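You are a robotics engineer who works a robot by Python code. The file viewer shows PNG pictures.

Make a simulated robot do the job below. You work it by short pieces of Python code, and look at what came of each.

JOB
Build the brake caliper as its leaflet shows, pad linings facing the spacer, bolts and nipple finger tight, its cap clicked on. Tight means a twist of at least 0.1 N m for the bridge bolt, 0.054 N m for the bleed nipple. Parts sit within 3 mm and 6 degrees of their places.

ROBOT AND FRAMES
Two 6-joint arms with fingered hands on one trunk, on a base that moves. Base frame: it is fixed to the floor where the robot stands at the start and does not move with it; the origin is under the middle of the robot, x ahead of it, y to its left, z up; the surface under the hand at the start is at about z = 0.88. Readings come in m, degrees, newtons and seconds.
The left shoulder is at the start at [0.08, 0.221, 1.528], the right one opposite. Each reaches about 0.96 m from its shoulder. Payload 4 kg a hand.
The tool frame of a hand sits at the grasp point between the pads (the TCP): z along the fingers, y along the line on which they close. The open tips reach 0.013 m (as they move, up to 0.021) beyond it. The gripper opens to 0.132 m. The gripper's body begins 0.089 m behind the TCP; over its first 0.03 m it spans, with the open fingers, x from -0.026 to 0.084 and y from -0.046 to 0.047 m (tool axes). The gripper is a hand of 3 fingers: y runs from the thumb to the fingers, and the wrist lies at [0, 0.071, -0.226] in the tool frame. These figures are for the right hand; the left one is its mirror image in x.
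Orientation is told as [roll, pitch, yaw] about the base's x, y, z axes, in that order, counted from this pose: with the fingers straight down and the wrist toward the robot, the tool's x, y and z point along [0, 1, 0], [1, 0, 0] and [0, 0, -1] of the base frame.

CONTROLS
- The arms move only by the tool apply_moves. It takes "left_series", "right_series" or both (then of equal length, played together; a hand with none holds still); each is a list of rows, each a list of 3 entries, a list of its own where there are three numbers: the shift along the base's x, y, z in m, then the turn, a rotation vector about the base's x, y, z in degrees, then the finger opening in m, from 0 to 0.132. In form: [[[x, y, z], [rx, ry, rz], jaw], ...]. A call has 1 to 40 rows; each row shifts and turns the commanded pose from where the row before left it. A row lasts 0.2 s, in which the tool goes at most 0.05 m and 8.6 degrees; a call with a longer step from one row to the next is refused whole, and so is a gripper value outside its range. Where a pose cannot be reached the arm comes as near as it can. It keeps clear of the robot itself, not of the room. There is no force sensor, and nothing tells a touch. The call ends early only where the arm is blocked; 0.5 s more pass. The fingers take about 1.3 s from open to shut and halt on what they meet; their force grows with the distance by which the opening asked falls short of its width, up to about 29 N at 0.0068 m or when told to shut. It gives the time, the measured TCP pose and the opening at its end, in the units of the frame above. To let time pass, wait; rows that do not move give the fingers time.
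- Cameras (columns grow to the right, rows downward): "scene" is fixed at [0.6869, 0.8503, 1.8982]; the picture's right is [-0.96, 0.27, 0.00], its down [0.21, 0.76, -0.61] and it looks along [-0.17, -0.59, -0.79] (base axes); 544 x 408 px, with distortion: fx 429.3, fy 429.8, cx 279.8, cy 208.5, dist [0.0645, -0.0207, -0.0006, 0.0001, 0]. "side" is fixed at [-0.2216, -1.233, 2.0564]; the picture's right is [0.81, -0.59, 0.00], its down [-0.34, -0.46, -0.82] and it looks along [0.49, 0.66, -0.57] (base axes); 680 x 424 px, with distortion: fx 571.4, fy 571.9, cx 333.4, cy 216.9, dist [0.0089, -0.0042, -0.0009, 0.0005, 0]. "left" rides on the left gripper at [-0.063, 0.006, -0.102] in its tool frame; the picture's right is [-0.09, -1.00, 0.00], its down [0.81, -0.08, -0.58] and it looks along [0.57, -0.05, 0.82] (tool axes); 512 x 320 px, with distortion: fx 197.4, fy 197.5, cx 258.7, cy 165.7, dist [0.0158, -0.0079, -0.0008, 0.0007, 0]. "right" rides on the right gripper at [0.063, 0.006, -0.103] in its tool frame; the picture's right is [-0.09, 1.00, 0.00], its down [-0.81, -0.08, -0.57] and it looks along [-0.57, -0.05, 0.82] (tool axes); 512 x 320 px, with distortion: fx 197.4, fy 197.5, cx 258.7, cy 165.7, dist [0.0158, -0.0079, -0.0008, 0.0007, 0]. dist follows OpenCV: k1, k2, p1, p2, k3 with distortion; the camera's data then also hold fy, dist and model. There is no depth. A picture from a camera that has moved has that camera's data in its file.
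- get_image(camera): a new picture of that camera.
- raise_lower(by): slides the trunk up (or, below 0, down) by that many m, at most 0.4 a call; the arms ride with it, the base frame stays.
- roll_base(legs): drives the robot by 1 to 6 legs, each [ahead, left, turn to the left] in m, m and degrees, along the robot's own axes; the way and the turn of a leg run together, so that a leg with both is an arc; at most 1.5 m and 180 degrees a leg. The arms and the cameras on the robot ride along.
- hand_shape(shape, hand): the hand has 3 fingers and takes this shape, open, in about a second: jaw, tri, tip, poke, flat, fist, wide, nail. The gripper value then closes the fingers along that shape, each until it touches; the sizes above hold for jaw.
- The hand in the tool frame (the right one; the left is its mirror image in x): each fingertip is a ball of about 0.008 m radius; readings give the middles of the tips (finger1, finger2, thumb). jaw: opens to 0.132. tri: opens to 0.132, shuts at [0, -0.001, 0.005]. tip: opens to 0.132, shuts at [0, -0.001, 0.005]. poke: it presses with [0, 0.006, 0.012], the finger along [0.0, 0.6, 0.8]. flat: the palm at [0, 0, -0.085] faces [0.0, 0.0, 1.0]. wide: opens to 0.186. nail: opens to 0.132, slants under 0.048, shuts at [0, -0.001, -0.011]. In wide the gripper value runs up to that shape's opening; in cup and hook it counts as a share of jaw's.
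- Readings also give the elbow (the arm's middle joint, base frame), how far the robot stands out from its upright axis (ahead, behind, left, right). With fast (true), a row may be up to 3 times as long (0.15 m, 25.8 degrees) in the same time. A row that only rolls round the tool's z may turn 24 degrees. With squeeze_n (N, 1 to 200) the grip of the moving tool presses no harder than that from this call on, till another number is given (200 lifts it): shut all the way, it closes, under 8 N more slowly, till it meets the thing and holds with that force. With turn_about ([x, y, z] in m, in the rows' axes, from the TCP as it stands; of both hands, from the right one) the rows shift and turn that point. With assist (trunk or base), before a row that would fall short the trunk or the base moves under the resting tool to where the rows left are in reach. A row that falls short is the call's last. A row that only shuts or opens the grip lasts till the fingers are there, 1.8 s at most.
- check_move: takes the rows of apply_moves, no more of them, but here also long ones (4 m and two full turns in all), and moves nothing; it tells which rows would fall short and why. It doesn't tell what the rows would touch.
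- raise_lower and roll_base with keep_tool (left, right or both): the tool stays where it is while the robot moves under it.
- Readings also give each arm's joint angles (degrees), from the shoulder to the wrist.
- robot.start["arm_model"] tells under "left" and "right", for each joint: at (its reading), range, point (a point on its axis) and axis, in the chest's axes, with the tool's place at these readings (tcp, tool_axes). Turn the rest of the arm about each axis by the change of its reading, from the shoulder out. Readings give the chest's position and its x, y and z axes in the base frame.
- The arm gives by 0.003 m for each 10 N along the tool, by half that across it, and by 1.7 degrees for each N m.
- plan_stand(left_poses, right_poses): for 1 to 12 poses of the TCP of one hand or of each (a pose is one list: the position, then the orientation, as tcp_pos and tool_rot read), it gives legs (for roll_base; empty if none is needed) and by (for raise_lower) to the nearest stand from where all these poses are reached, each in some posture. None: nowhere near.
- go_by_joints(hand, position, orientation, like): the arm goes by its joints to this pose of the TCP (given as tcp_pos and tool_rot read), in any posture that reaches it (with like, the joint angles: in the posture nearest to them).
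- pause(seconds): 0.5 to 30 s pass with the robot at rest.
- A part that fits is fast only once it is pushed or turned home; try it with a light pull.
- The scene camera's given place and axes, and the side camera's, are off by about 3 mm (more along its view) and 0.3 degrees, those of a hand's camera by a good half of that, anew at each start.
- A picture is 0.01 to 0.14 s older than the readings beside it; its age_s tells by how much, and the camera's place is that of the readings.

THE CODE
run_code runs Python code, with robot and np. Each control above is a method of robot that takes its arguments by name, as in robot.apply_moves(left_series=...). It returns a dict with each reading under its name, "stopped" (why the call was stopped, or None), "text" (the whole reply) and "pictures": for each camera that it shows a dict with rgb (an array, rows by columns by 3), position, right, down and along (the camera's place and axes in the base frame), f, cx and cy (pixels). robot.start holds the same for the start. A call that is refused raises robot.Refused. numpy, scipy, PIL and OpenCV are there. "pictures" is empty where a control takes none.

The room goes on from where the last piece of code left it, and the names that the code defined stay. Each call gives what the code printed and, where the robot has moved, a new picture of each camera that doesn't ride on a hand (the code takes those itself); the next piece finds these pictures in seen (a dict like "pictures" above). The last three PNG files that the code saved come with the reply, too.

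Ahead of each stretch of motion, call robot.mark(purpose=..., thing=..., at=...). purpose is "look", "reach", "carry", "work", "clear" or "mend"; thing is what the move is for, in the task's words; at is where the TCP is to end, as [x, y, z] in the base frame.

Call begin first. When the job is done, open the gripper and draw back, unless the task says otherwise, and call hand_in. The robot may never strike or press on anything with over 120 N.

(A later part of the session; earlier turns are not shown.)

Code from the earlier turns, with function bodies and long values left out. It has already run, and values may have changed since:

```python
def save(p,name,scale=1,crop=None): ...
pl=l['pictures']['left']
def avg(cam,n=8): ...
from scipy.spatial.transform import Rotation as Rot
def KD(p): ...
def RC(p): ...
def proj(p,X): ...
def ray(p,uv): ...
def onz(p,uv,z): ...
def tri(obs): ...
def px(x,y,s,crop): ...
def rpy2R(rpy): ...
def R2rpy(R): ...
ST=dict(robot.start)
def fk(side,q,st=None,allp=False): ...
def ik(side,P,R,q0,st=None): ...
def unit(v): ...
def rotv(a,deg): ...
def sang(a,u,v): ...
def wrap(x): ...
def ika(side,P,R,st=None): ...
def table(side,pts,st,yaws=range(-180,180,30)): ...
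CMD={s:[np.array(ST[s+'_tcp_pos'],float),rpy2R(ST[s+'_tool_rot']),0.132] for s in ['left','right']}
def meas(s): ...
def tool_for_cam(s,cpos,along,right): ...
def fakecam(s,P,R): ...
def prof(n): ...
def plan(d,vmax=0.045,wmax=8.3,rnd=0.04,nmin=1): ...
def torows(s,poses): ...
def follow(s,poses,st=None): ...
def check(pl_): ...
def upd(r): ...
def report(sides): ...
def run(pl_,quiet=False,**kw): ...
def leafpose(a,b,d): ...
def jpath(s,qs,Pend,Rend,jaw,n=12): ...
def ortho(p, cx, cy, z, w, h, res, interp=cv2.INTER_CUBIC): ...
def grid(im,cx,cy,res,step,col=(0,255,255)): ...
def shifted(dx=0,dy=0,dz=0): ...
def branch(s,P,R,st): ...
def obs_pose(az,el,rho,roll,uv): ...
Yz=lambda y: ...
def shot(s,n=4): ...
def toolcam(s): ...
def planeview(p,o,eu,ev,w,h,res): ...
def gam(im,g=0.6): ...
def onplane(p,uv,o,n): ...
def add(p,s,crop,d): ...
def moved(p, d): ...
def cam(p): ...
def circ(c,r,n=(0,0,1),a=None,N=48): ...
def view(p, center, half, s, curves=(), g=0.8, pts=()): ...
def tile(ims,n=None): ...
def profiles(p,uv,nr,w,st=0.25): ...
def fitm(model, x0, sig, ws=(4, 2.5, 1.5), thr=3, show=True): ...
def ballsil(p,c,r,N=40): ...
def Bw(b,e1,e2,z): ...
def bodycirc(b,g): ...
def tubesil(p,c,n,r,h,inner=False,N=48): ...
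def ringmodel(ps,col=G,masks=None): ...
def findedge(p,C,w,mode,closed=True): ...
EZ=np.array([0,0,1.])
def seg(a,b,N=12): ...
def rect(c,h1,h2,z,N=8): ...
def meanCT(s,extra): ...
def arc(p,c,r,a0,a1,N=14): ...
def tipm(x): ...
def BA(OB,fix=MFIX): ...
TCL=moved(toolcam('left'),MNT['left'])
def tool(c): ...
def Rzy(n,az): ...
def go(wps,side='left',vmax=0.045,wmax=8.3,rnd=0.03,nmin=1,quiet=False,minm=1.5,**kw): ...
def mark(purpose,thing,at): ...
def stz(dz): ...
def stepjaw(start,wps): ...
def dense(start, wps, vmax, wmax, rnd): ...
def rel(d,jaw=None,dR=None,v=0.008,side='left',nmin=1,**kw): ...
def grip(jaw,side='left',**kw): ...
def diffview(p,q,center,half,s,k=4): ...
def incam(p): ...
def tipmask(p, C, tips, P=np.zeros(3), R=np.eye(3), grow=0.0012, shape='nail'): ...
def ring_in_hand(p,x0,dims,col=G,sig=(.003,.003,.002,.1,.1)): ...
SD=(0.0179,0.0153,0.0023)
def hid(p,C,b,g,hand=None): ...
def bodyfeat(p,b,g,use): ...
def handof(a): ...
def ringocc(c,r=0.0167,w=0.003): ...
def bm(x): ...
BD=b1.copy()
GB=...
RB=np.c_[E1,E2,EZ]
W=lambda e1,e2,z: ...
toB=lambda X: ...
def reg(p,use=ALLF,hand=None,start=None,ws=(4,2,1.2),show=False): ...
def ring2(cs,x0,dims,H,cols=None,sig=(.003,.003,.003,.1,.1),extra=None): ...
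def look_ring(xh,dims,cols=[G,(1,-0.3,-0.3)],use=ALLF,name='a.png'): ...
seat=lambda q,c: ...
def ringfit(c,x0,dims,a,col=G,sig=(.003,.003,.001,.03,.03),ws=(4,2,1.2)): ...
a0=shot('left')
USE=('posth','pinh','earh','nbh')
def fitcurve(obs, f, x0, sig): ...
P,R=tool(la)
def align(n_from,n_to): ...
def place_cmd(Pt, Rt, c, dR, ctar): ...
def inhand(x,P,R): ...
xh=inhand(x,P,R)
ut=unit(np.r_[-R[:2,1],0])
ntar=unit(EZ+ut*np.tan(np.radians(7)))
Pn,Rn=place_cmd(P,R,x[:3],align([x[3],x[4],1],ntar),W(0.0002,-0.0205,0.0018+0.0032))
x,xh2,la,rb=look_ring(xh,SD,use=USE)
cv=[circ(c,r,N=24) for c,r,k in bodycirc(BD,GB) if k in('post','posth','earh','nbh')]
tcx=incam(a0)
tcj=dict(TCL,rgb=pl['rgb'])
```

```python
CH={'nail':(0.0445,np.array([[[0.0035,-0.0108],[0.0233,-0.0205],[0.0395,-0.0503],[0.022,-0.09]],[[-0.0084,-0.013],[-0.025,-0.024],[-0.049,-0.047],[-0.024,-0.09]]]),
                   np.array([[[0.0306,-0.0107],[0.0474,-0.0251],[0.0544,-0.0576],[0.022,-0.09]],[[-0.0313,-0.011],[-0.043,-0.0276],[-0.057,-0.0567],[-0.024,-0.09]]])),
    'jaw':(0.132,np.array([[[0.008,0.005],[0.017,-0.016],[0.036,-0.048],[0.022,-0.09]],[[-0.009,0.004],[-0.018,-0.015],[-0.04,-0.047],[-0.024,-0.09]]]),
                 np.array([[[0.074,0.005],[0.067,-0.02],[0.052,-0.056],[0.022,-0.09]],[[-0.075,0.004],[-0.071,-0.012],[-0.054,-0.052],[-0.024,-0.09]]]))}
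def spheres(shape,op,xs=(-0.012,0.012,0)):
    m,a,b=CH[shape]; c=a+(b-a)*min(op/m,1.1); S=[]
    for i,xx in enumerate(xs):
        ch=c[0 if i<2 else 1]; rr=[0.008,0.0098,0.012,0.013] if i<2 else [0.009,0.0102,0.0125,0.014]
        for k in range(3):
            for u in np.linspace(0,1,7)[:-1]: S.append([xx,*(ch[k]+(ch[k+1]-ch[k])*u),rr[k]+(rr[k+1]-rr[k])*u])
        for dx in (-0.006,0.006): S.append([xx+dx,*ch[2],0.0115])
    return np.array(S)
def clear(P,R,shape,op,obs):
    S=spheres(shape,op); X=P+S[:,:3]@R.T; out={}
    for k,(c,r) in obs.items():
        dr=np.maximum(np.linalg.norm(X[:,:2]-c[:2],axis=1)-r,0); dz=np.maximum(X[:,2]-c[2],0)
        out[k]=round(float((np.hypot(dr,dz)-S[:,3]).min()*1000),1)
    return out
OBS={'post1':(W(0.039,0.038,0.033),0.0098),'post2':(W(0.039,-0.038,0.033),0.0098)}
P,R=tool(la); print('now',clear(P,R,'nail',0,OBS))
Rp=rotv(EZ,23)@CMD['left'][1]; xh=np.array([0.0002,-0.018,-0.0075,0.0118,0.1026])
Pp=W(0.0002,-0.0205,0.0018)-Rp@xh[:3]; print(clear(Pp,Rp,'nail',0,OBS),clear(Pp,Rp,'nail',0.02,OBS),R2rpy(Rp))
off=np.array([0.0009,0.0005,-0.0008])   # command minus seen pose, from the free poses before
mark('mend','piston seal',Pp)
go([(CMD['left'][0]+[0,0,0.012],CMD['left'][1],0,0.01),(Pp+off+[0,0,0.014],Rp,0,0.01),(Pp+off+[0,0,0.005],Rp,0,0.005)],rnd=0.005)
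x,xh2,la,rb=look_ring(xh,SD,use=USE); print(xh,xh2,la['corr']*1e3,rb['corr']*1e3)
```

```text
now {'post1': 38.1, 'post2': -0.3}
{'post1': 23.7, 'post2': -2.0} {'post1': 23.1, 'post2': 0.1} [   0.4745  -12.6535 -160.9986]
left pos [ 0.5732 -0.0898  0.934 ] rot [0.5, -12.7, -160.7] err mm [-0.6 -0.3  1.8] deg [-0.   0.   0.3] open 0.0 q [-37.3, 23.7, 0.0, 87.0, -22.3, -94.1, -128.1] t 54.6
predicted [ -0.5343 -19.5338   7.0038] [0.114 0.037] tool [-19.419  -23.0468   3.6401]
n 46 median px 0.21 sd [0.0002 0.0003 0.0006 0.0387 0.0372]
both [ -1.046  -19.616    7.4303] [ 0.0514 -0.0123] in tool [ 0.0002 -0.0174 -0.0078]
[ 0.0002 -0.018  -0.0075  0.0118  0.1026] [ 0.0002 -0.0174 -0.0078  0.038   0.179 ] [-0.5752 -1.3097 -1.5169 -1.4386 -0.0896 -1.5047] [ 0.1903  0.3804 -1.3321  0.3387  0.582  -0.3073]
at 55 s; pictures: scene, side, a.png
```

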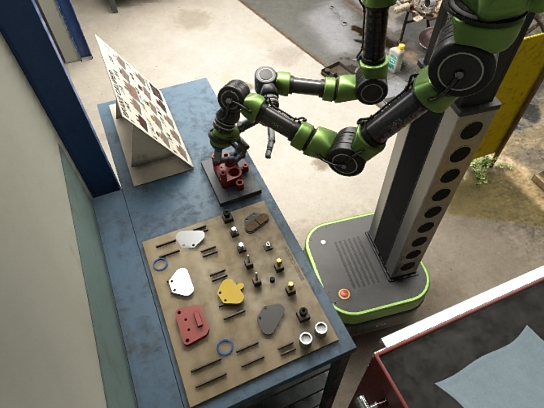

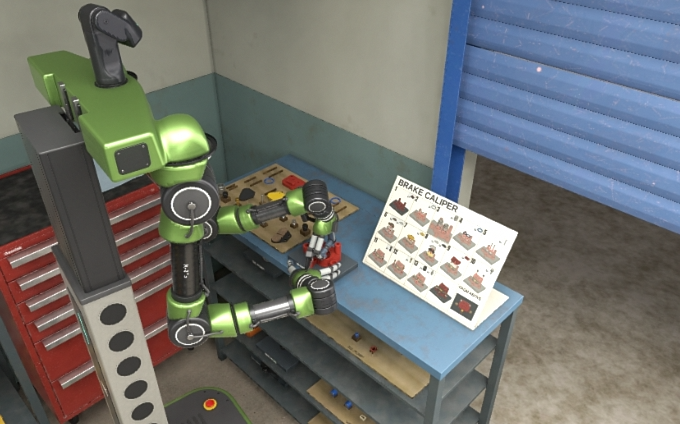

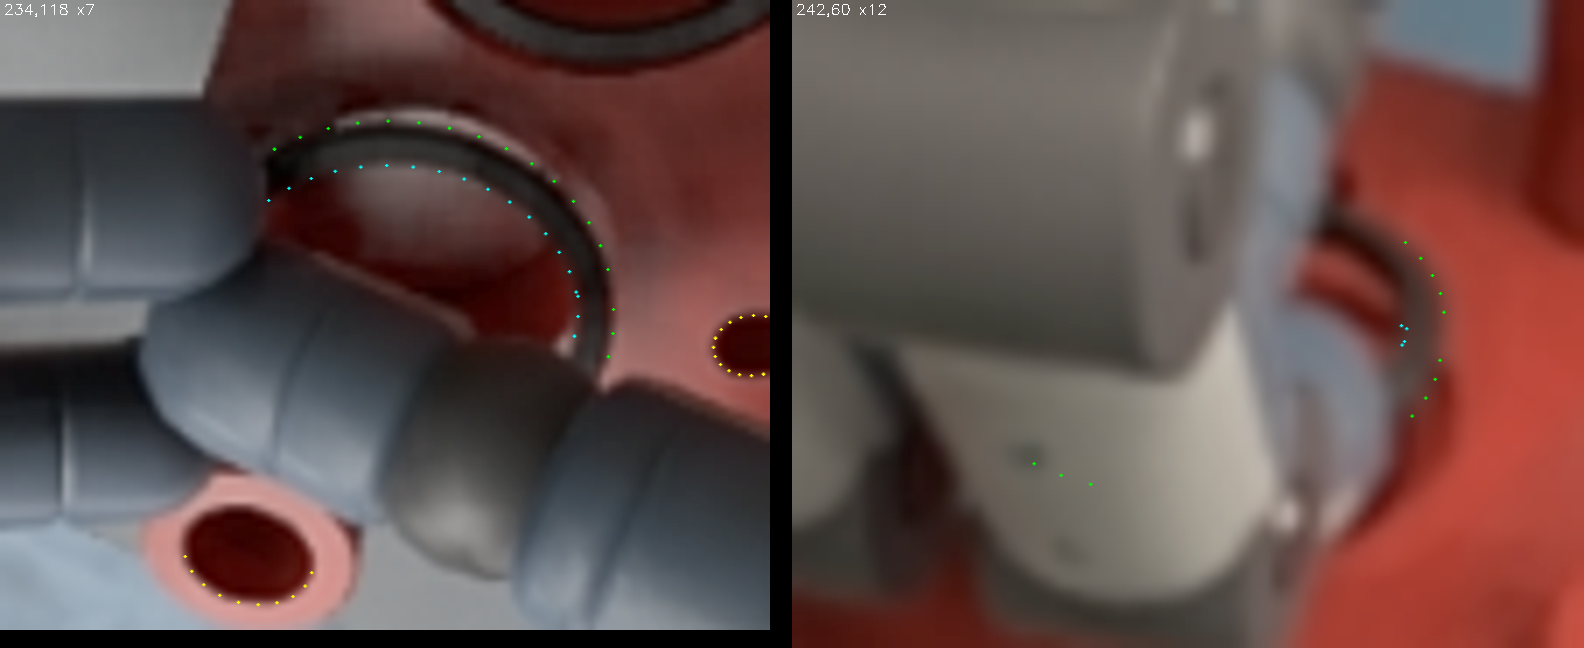

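```python
P,R=tool(la); print(ST['left_fingertips'],clear(P,R,'nail',0,OBS))
xh=np.array([0.0002,-0.0174,-0.0079,0.02,0.17])
for dy in (6,9,12):
    R1_=rotv(EZ,dy)@R; ut=unit(np.r_[-R1_[:2,1],0]); R2_=align(R1_@[xh[3],xh[4],-1],EZ+ut*np.tan(np.radians(7)))@R1_
    Pp=W(0,-0.0205,0.0012)-R2_@xh[:3]
    print(dy,R2rpy(R2_),clear(Pp,R2_,'nail',0,OBS),clear(Pp,R2_,'nail',0.02,OBS),[toB(Pp+R2_@np.array([s*0.012,0.0005,-0.0015]))*1e3 for s in(1,-1)])
```

```text
[[-0.0121, 0.0039, -0.0108], [0.0119, 0.0031, -0.0111], [0.0004, -0.0057, -0.0127]] {'post1': 23.0, 'post2': 0.7}
6 [   1.1565  -16.6461 -154.7672] {'post1': 18.5, 'post2': 3.5} {'post1': 17.2, 'post2': 5.7} [array([-14.6463, -37.3966,   0.4253]), array([-21.7332, -14.4715,  -0.0388])]
9 [   1.1565  -16.6461 -151.7672] {'post1': 16.6, 'post2': 5.6} {'post1': 14.9, 'post2': 7.9} [array([-13.7419, -38.14  ,   0.4253]), array([-22.0189, -15.6172,  -0.0388])]
12 [   1.1565  -16.6461 -148.7672] {'post1': 14.8, 'post2': 7.7} {'post1': 12.8, 'post2': 10.1} [array([-12.7999, -38.835 ,   0.4253]), array([-22.2443, -16.7763,  -0.0388])]
at 55 s; pictures: none, as the robot has not moved
```

```python
R1_=rotv(EZ,8)@R; ut=unit(np.r_[-R1_[:2,1],0]); dR=align(R1_@[xh[3],xh[4],-1],EZ+ut*np.tan(np.radians(7)))@rotv(EZ,8)
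Pn,Rn=place_cmd(P,R,P+R@xh[:3],dR,W(0.0,-0.0205,0.003))
mark('carry','piston seal',Pn)
go([(Pn,Rn,0,0.004)],wmax=4)
x,xh2,la,rb=look_ring(xh,SD,use=USE); print(xh,xh2,la['corr']*1e3,rb['corr']*1e3)
P,R=tool(la); c=P+R@xh[:3]
save(view(la,(270,130),(130,110),6,[la['feat'],circ(W(0,-0.0205,0),0.0183),circ(W(0,0.0205,0),0.0183)],g=.6),'b.png')
```

```text
left pos [ 0.5761 -0.0935  0.9301] rot [1.1, -16.6, -152.9] err mm [ 0.3 -0.7  1.1] deg [0.  0.  0.2] open 0.0 q [-36.0, 25.3, 0.0, 84.2, -20.6, -97.0, -121.1] t 55.9
predicted [ -0.0473 -20.9331   3.2154] [0.1062 0.0559] tool [-17.983  -26.9799   0.5777]
n 32 median px 0.09 sd [0.0005 0.0006 0.0009 0.0477 0.0789]
both [  0.3253 -21.2259   3.0311] [0.0821 0.0832] in tool [ 0.0006 -0.0177 -0.0078]
[ 0.0002 -0.0174 -0.0079  0.02    0.17  ] [ 0.0006 -0.0177 -0.0078 -0.0156  0.1791] [-2.0773 -1.5382  0.8823 -0.9436 -0.1631  0.9153] [ 0.3845  0.4117 -1.1894  0.8792 -0.3886 -0.7285]
at 56 s; pictures: scene, side, a.png, b.png
```

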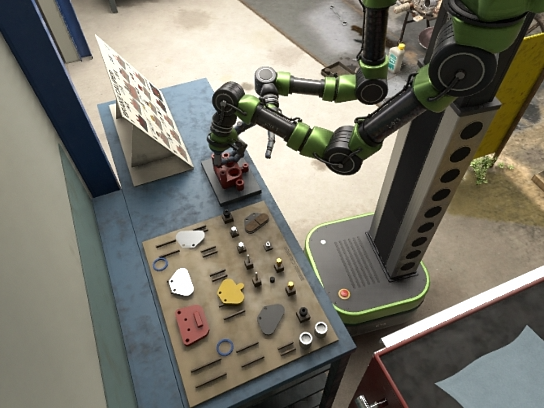

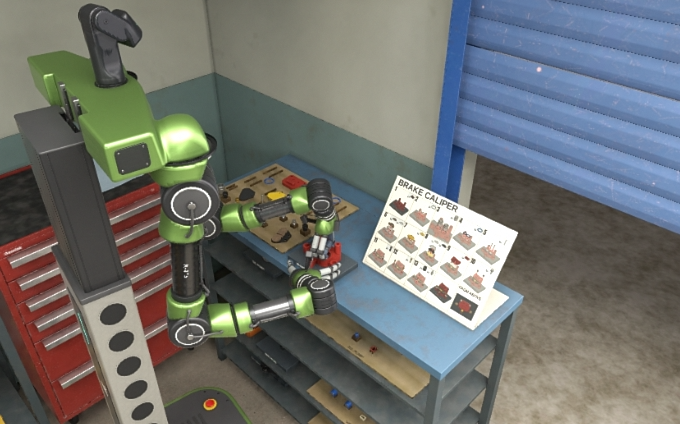

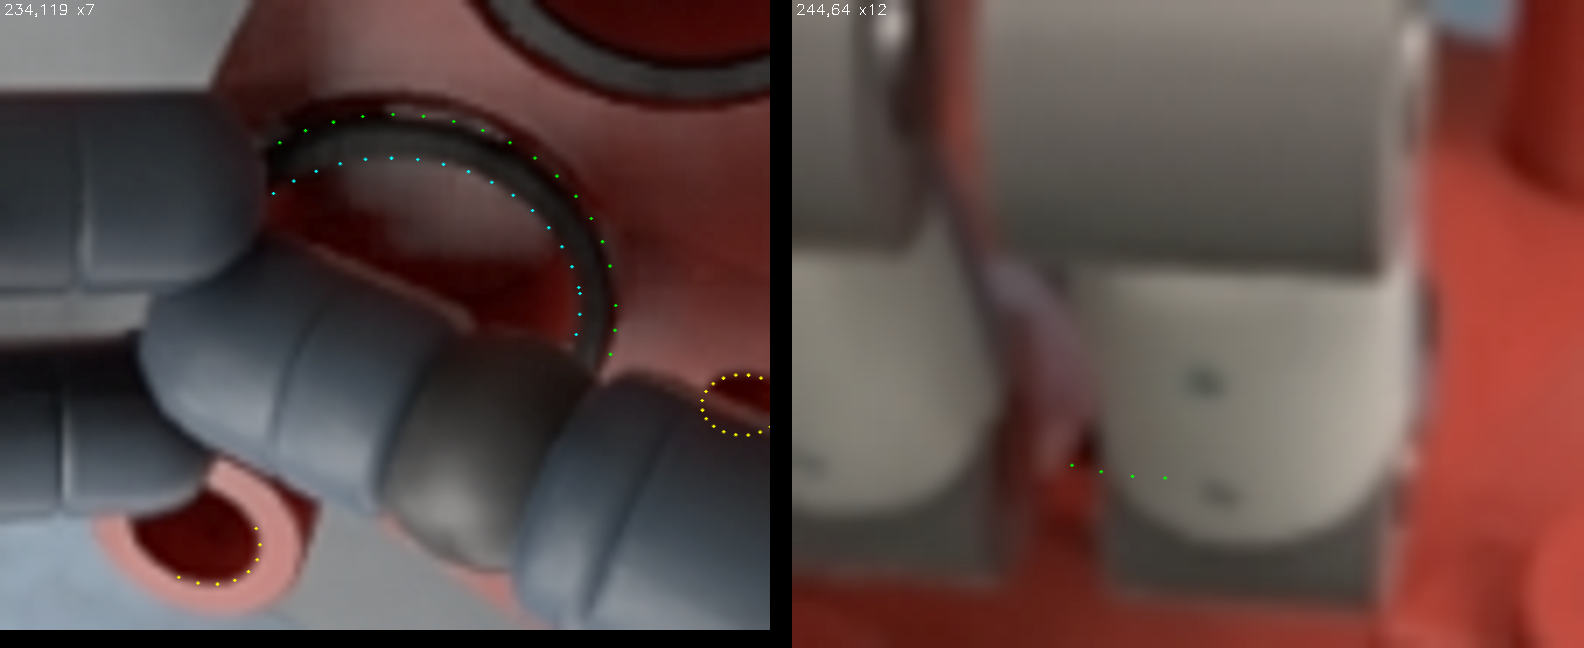

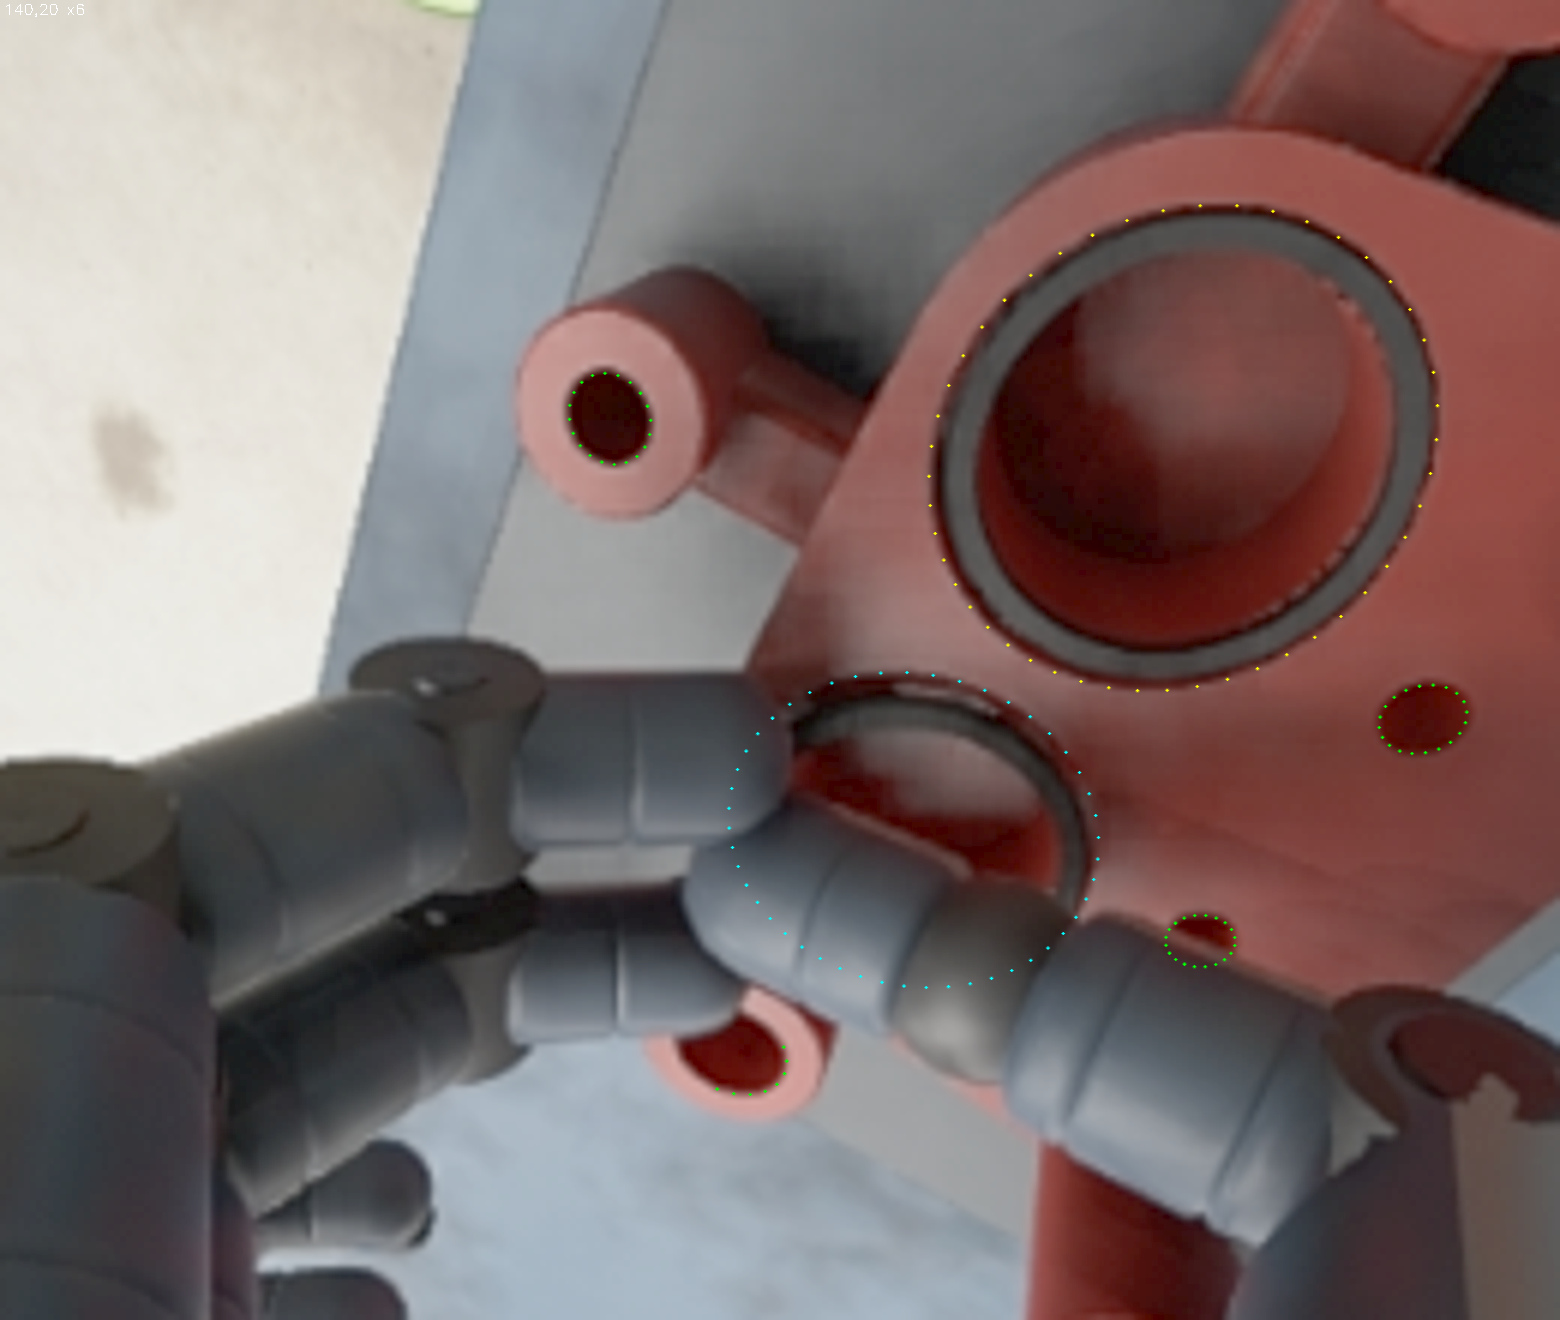

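```python
rel(RB@np.array([-0.0002,0.0005,-0.0021]),v=0.005)
mark('clear','piston seal',CMD['left'][0])
grip(0.016)
a=shot('left',6); b=shot('right',6)
H=handof(a); la=reg(a,USE,hand=H); P,R=tool(la); print(toB(P)*1e3)
c=W(0,-0.0205,-0.0018)
save(view(la,c,(70,50),10,seat(la,c),g=.6),'a.png')
```

```text
left pos [ 0.5753 -0.0924  0.9277] rot [1.1, -16.6, -152.8] err mm [-0.2 -0.1  0.8] deg [0.  0.  0.3] open 0.0 q [-36.0, 25.1, 0.0, 84.1, -20.6, -96.7, -121.0] t 56.7
opening 0.0167 [[-0.0121, 0.0162, -0.0109], [0.012, 0.0165, -0.0102], [0.0007, -0.0165, -0.0119]] [0.5753, -0.0927, 0.9277] t 57.7
[-18.2359 -26.3369  -1.889 ]
at 58 s; pictures: scene, side, a.png
```

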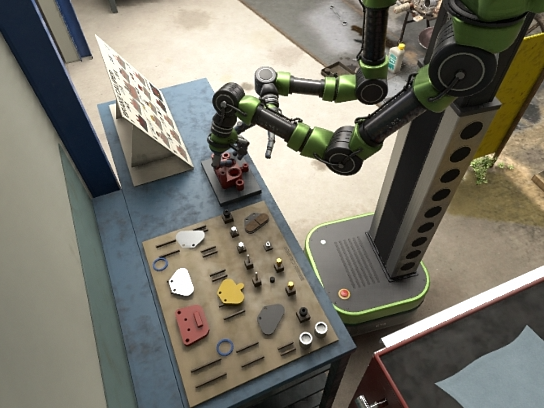

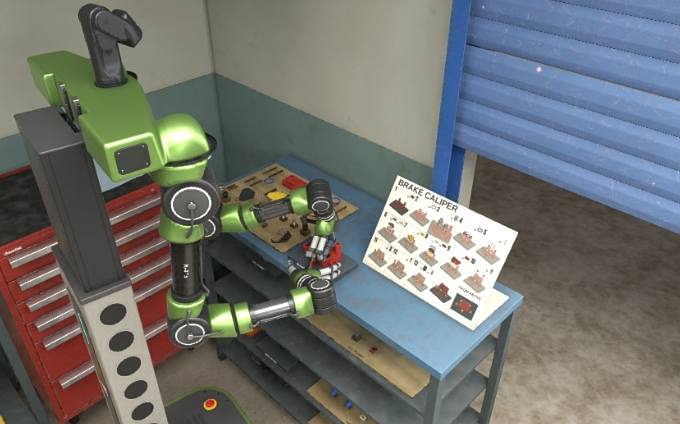

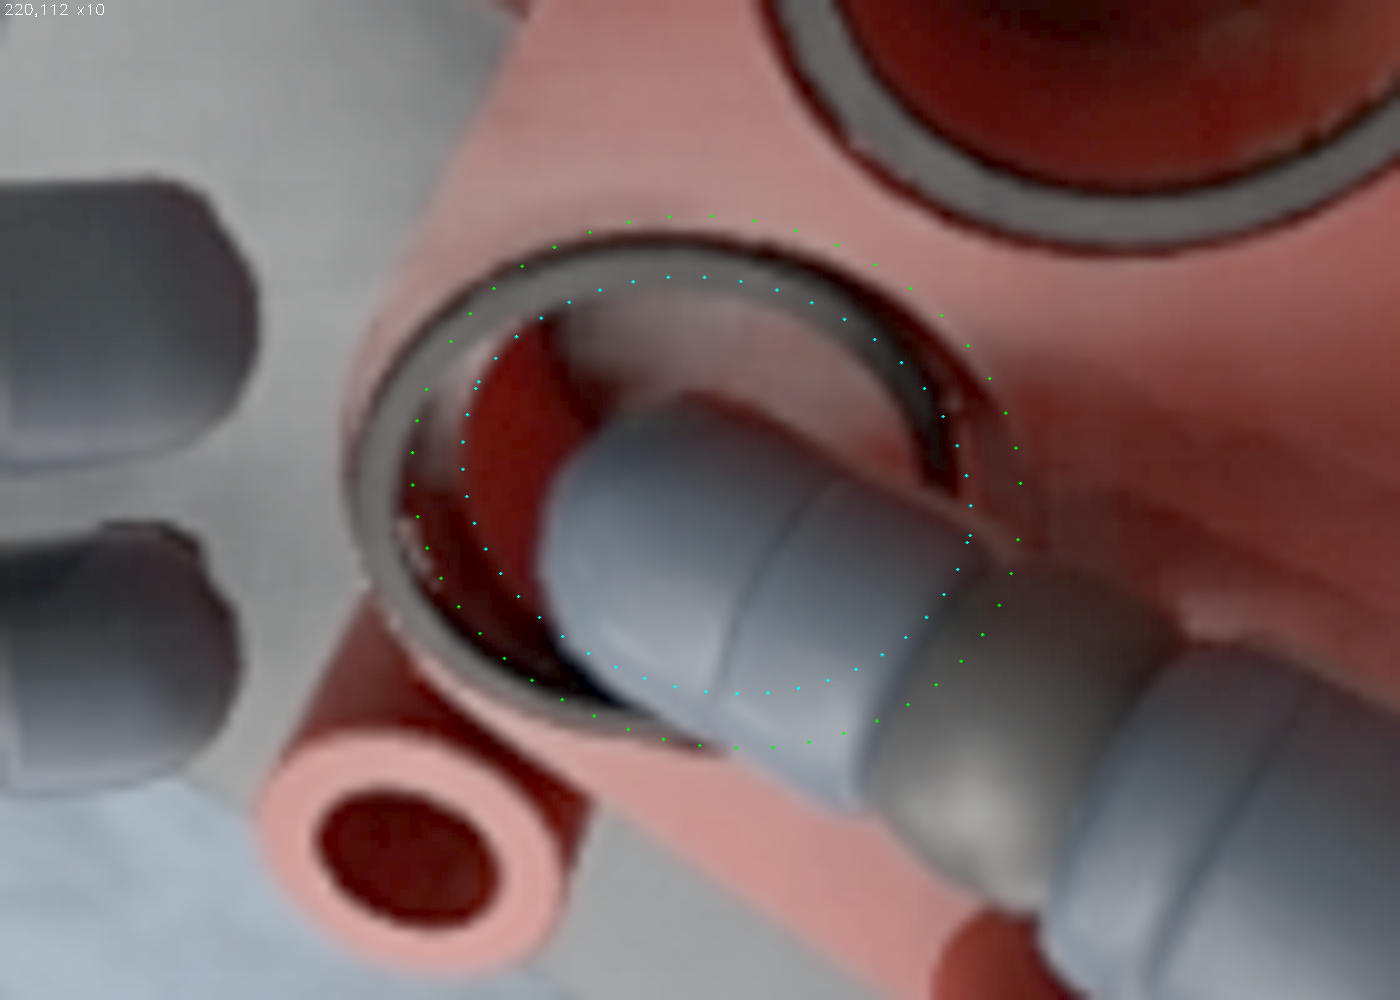

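```python
uL=[px(u,v,10,(220,112)) for u,v in [(375,480),(400,385),(470,305),(560,270),(660,262),(760,280),(850,325),(905,385),(935,460),(395,570),(450,650),(530,700),(610,722)]]
xi=fitcurve([(la,uL)],lambda x:circ(x[:3]+[0,0,0.0011],0.0166,(x[3],x[4],1),N=3000),np.r_[W(-0.003,-0.0215,-0.0003),0.1,0.03],[.003,.003,.001,.1,.1]); print(toB(xi[:3])*1e3,xi[3:])
H=dict(tips=a['tips'],P=P,R=R,shape='nail'); rb=reg(b,USE,hand=H)
print(toB(P+R@np.array(a['tips'][2]))*1e3)
C=circ(xi[:3]+[0,0,0.0011],0.0166,(xi[3],xi[4],1))
save(tile([view(la,c,(45,40),9,[C,circ(W(0,-0.0205,0),0.0183),circ(W(0,-0.0205,-0.003),0.0151)],g=.5),view(rb,c,(40,36),10,[C])]),'a.png')
```

```text
rms px 0.20890405961161473
[ -2.713  -21.4626  -0.3088] [0.0978 0.0478]
[  0.1009 -20.5665   4.8054]
at 58 s; pictures: a.png
```

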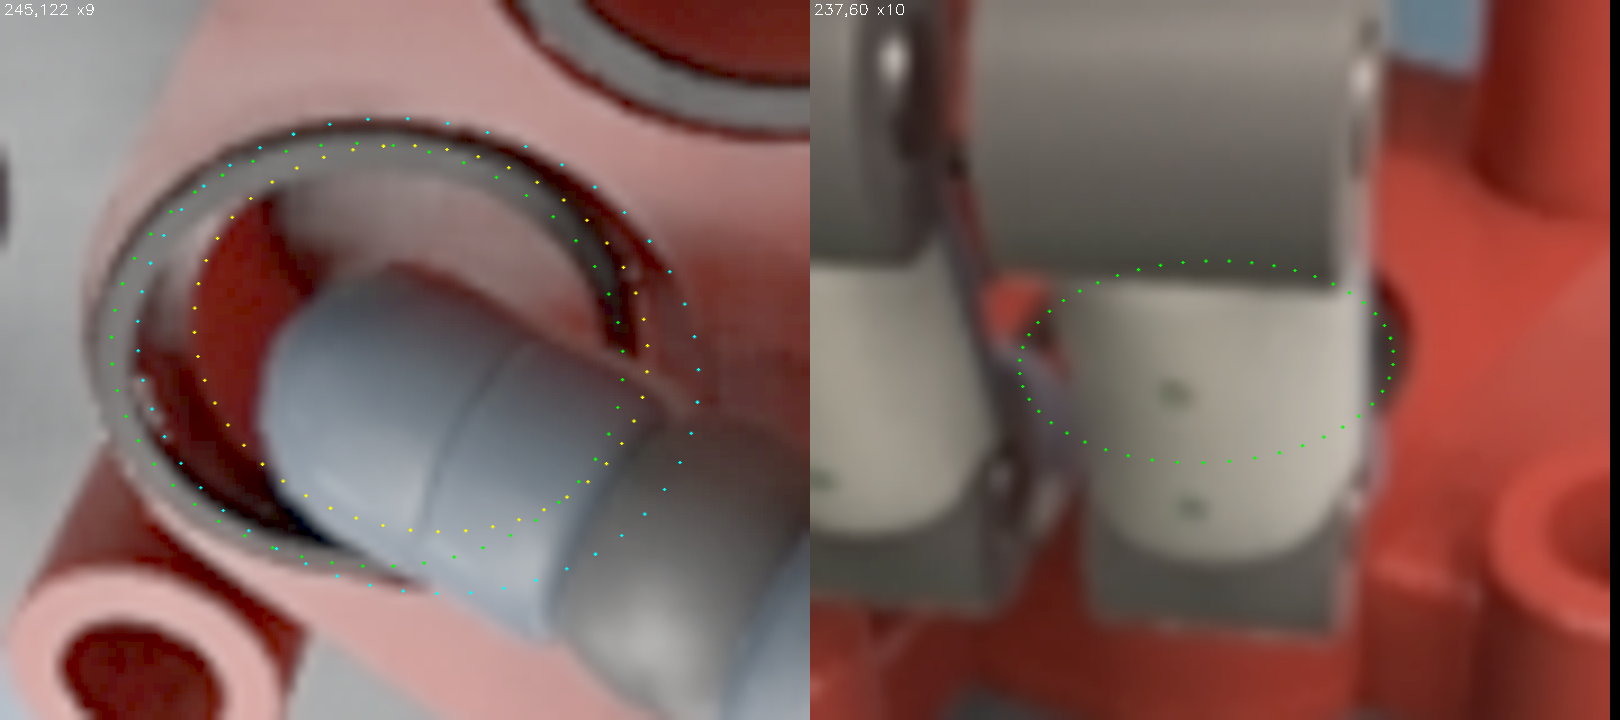

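```python
ut=unit(np.r_[-R[:2,1],0])
mark('mend','piston seal',CMD['left'][0]+ut*0.009)
grip(0.005)
rel(ut*0.0068+[0,0,-0.0011],v=0.003)
def look2(c,half=(70,50),s=8):
    a=shot('left',6); H=handof(a); la=reg(a,USE,hand=H); P,R=tool(la); print('tool',toB(P)*1e3,'tips',[toB(P+R@np.array(t))*1e3 for t in a['tips']])
    save(view(la,c,half,s,[circ(W(0,-0.0205,0),0.0183)],g=.55),'a.png'); return la
la=look2(c)
```

```text
opening 0.0051 [[-0.0112, 0.011, -0.0106], [0.012, 0.0111, -0.0109], [-0.0002, -0.0108, -0.0111]] [0.5753, -0.0927, 0.9277] t 58.9
left pos [ 0.5803 -0.0889  0.9263] rot [1.1, -16.6, -152.8] err mm [-1.2  0.3  0.5] deg [0.  0.  0.3] open 0.0051 q [-35.3, 25.4, 0.0, 83.4, -20.4, -96.1, -121.4] t 60.3
tool [-12.3332 -24.0113  -3.283 ] tips [array([-23.1133, -15.5644,   9.8028]), array([-16.6839, -37.5859,   9.2498]), array([  0.3689, -19.2845,   4.214 ])]
at 60 s; pictures: scene, side, a.png
```

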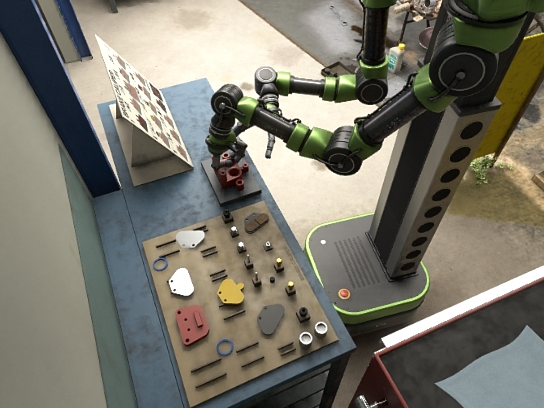

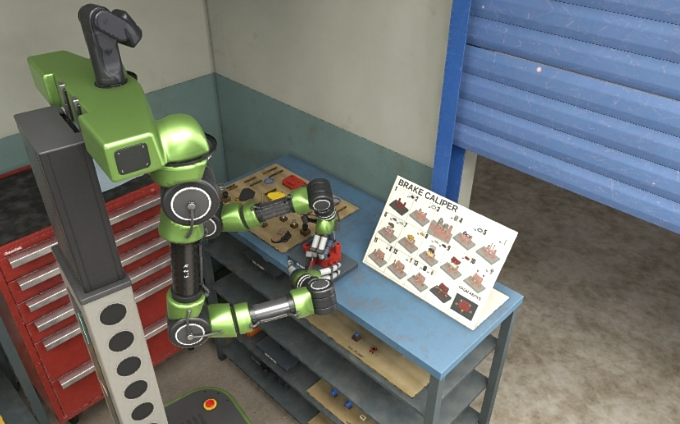

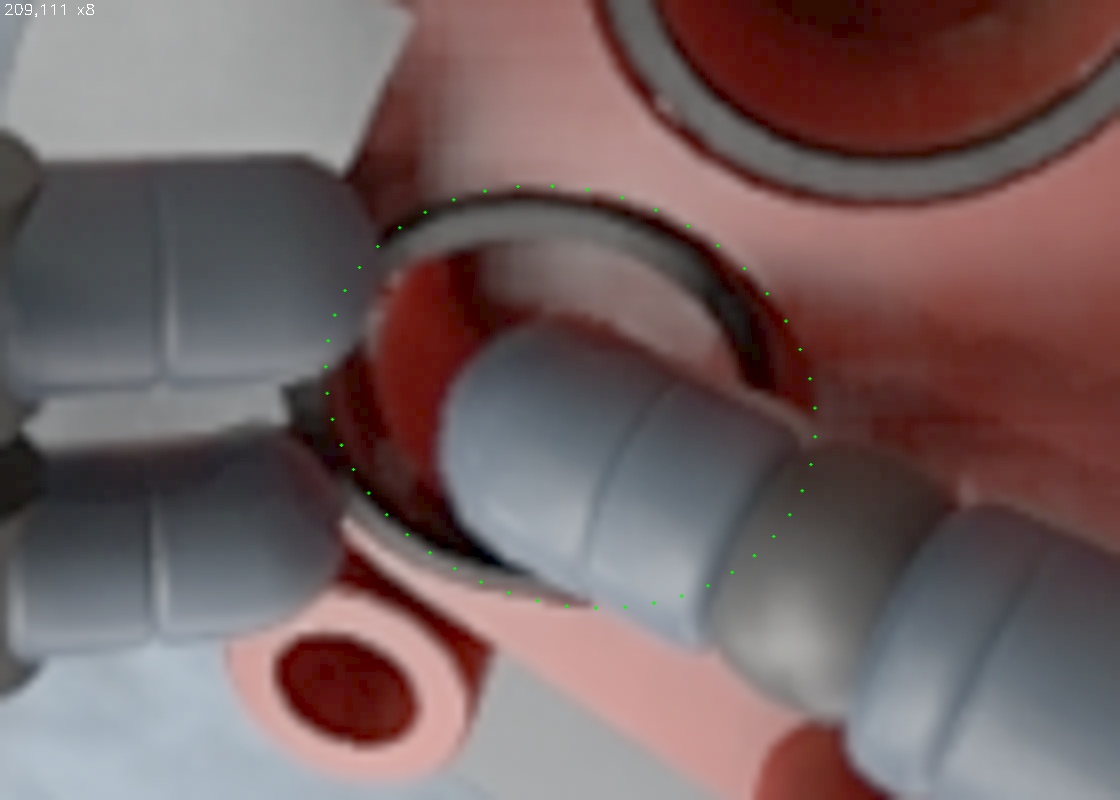

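```python
rel(ut*0.0026+[0,0,0.0003],jaw=0.001,v=0.001)
la=look2(c)
```

```text
left pos [ 0.5807 -0.0894  0.9265] rot [1.1, -16.6, -152.8] err mm [-3.1 -1.4  0.4] deg [0.  0.  0.3] open 0.0012 q [-35.3, 25.6, 0.0, 83.1, -20.4, -96.0, -121.5] t 61.5
tool [-12.166  -24.3263  -2.7866] tips [array([-23.7239, -15.1568,   9.977 ]), array([-16.0269, -37.6582,  11.1879]), array([ -3.2126, -21.1979,   9.1041])]
at 62 s; pictures: scene, side, a.png
```

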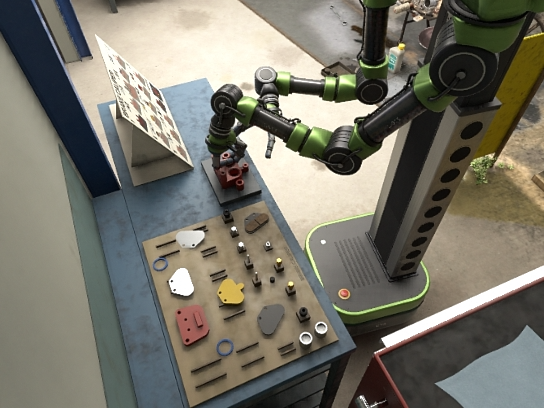

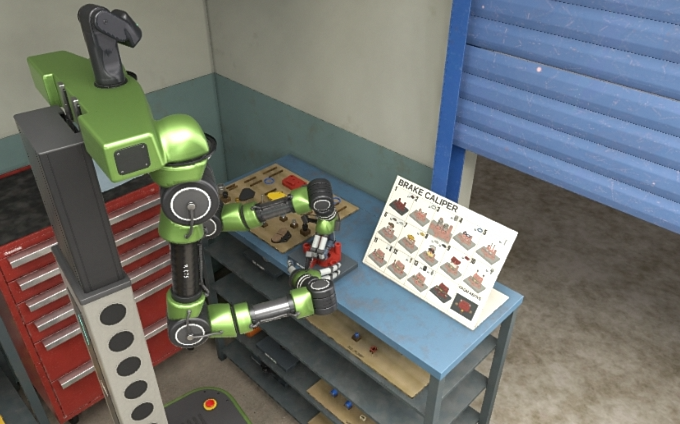

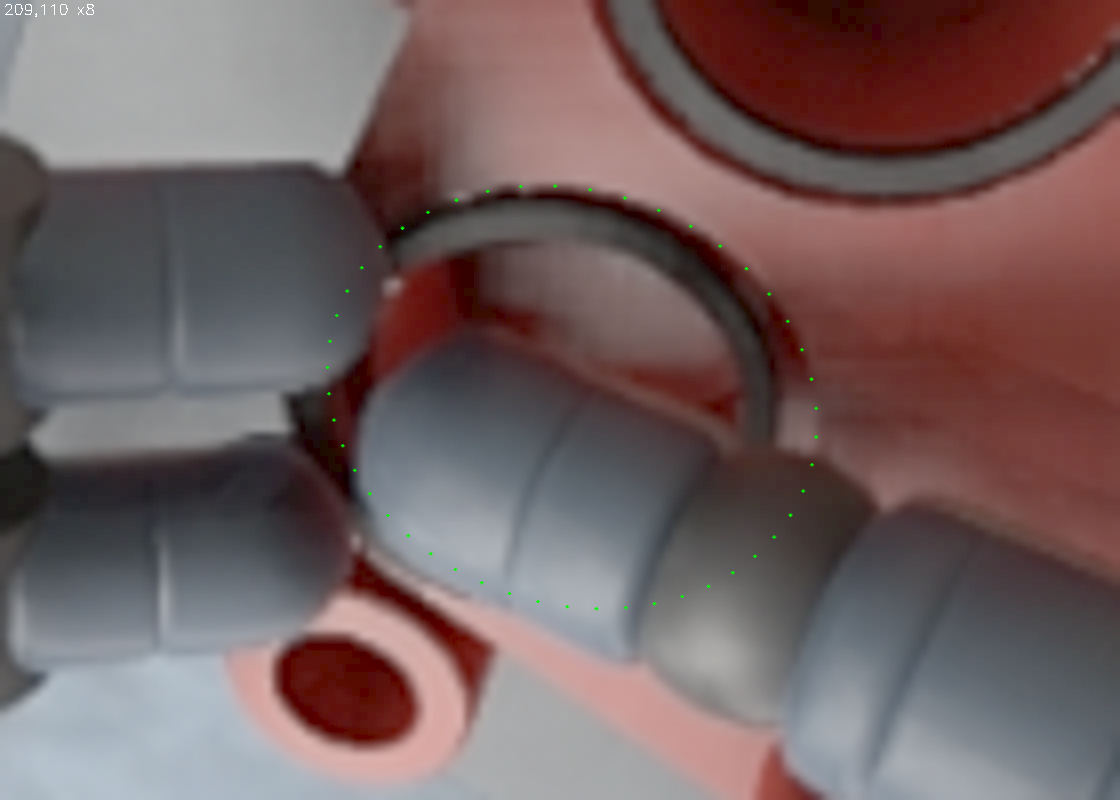

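```python
P0,R0_,j=CMD['left']
go([(P0-ut*0.003+[0,0,0.0014],R0_,j,0.002),(P0-ut*0.0002+[0,0,0.0014],R0_,j,0.001)],rnd=0)
la=look2(c)
```

```text
left pos [ 0.5806 -0.0892  0.928 ] rot [1.1, -16.6, -152.9] err mm [-3.1 -1.1  0.5] deg [0.  0.  0.2] open 0.0001 q [-35.2, 25.7, 0.0, 83.2, -20.4, -96.2, -121.6] t 63.0
tool [-11.9757 -24.4236  -1.3454] tips [array([-22.121 , -14.368 ,  11.1133]), array([-15.846 , -38.428 ,  12.0018]), array([ -3.6034, -22.0281,  11.0701])]
at 63 s; pictures: scene, side, a.png
```

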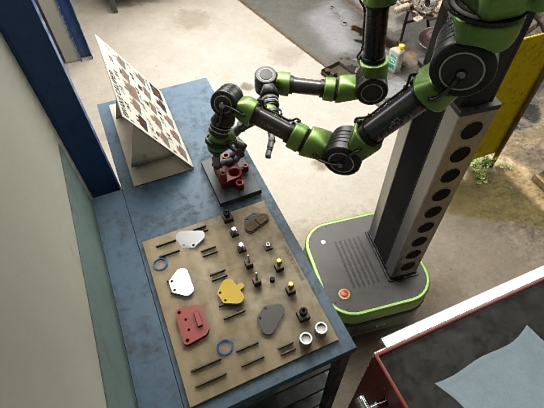

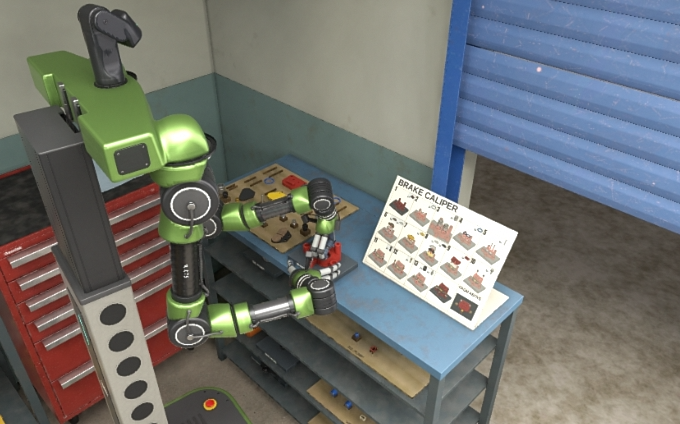

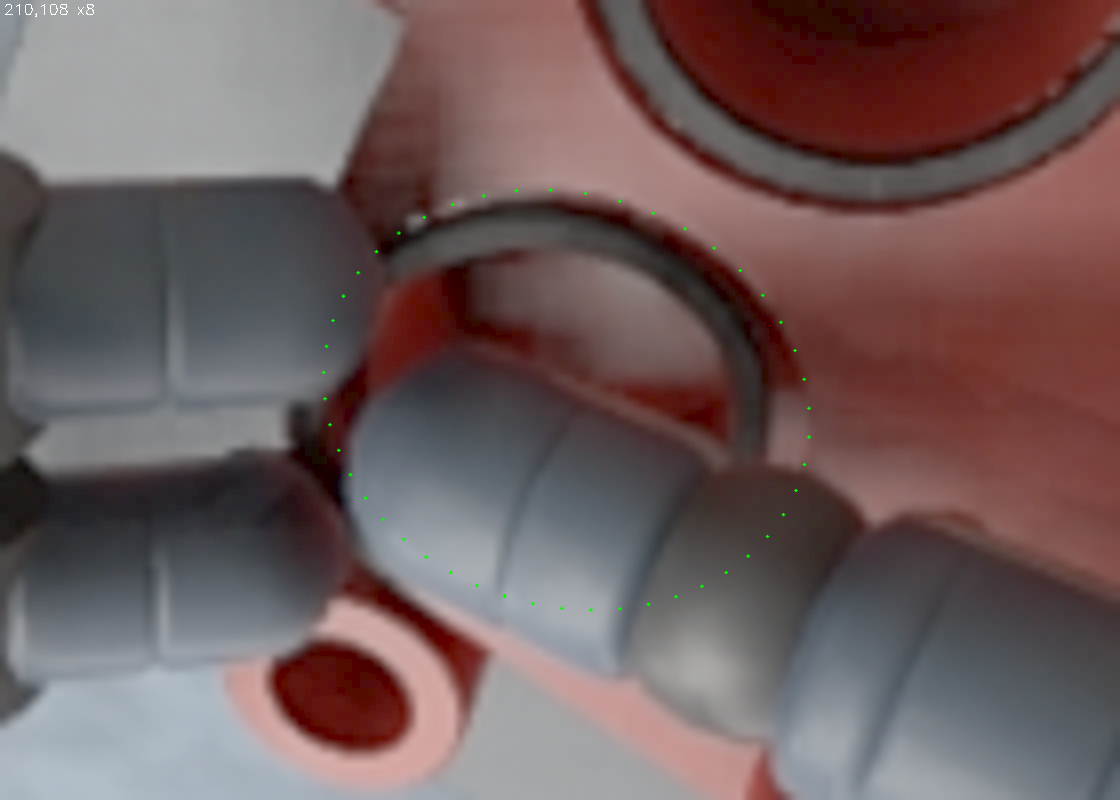

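```python
print(ST['left_fingertips']); P,R=tool(la); print(clear(P,R,'nail',0,OBS))
b=shot('right',8); rb=reg(b,USE,hand=dict(tips=la['tips'],P=P,R=R,shape='nail'))
uL=[px(u,v,8,(210,108)) for u,v in [(400,262),(460,235),(540,226),(620,238),(690,280),(735,345),(748,420),(305,425)]]
xi=fitcurve([(la,uL)],lambda x:circ(x[:3]+[0,0,0.0011],0.0166,(x[3],x[4],1),N=3000),np.r_[W(-0.003,-0.0215,-0.0003),0.1,0.03],[.003,.003,.001,.1,.1]); print(toB(xi[:3])*1e3,xi[3:])
save(view(la,(320,200),(190,118),4,[circ(c_,r,N=24) for c_,r,k in bodycirc(BD,GB) if k in('post',)],g=.55),'a.png'); save(view(rb,(258,80),(100,78),7,g=.7),'b.png')
```

```text
[[-0.0126, 0.0095, -0.0105], [0.0122, 0.0115, -0.0104], [0.0007, -0.005, -0.0143]]
{'post1': 15.5, 'post2': 7.7}
rms px 0.1406835805412154
[ -1.6732 -22.1932  -0.5359] [0.2032 0.1302]
at 63 s; pictures: a.png, b.png
```

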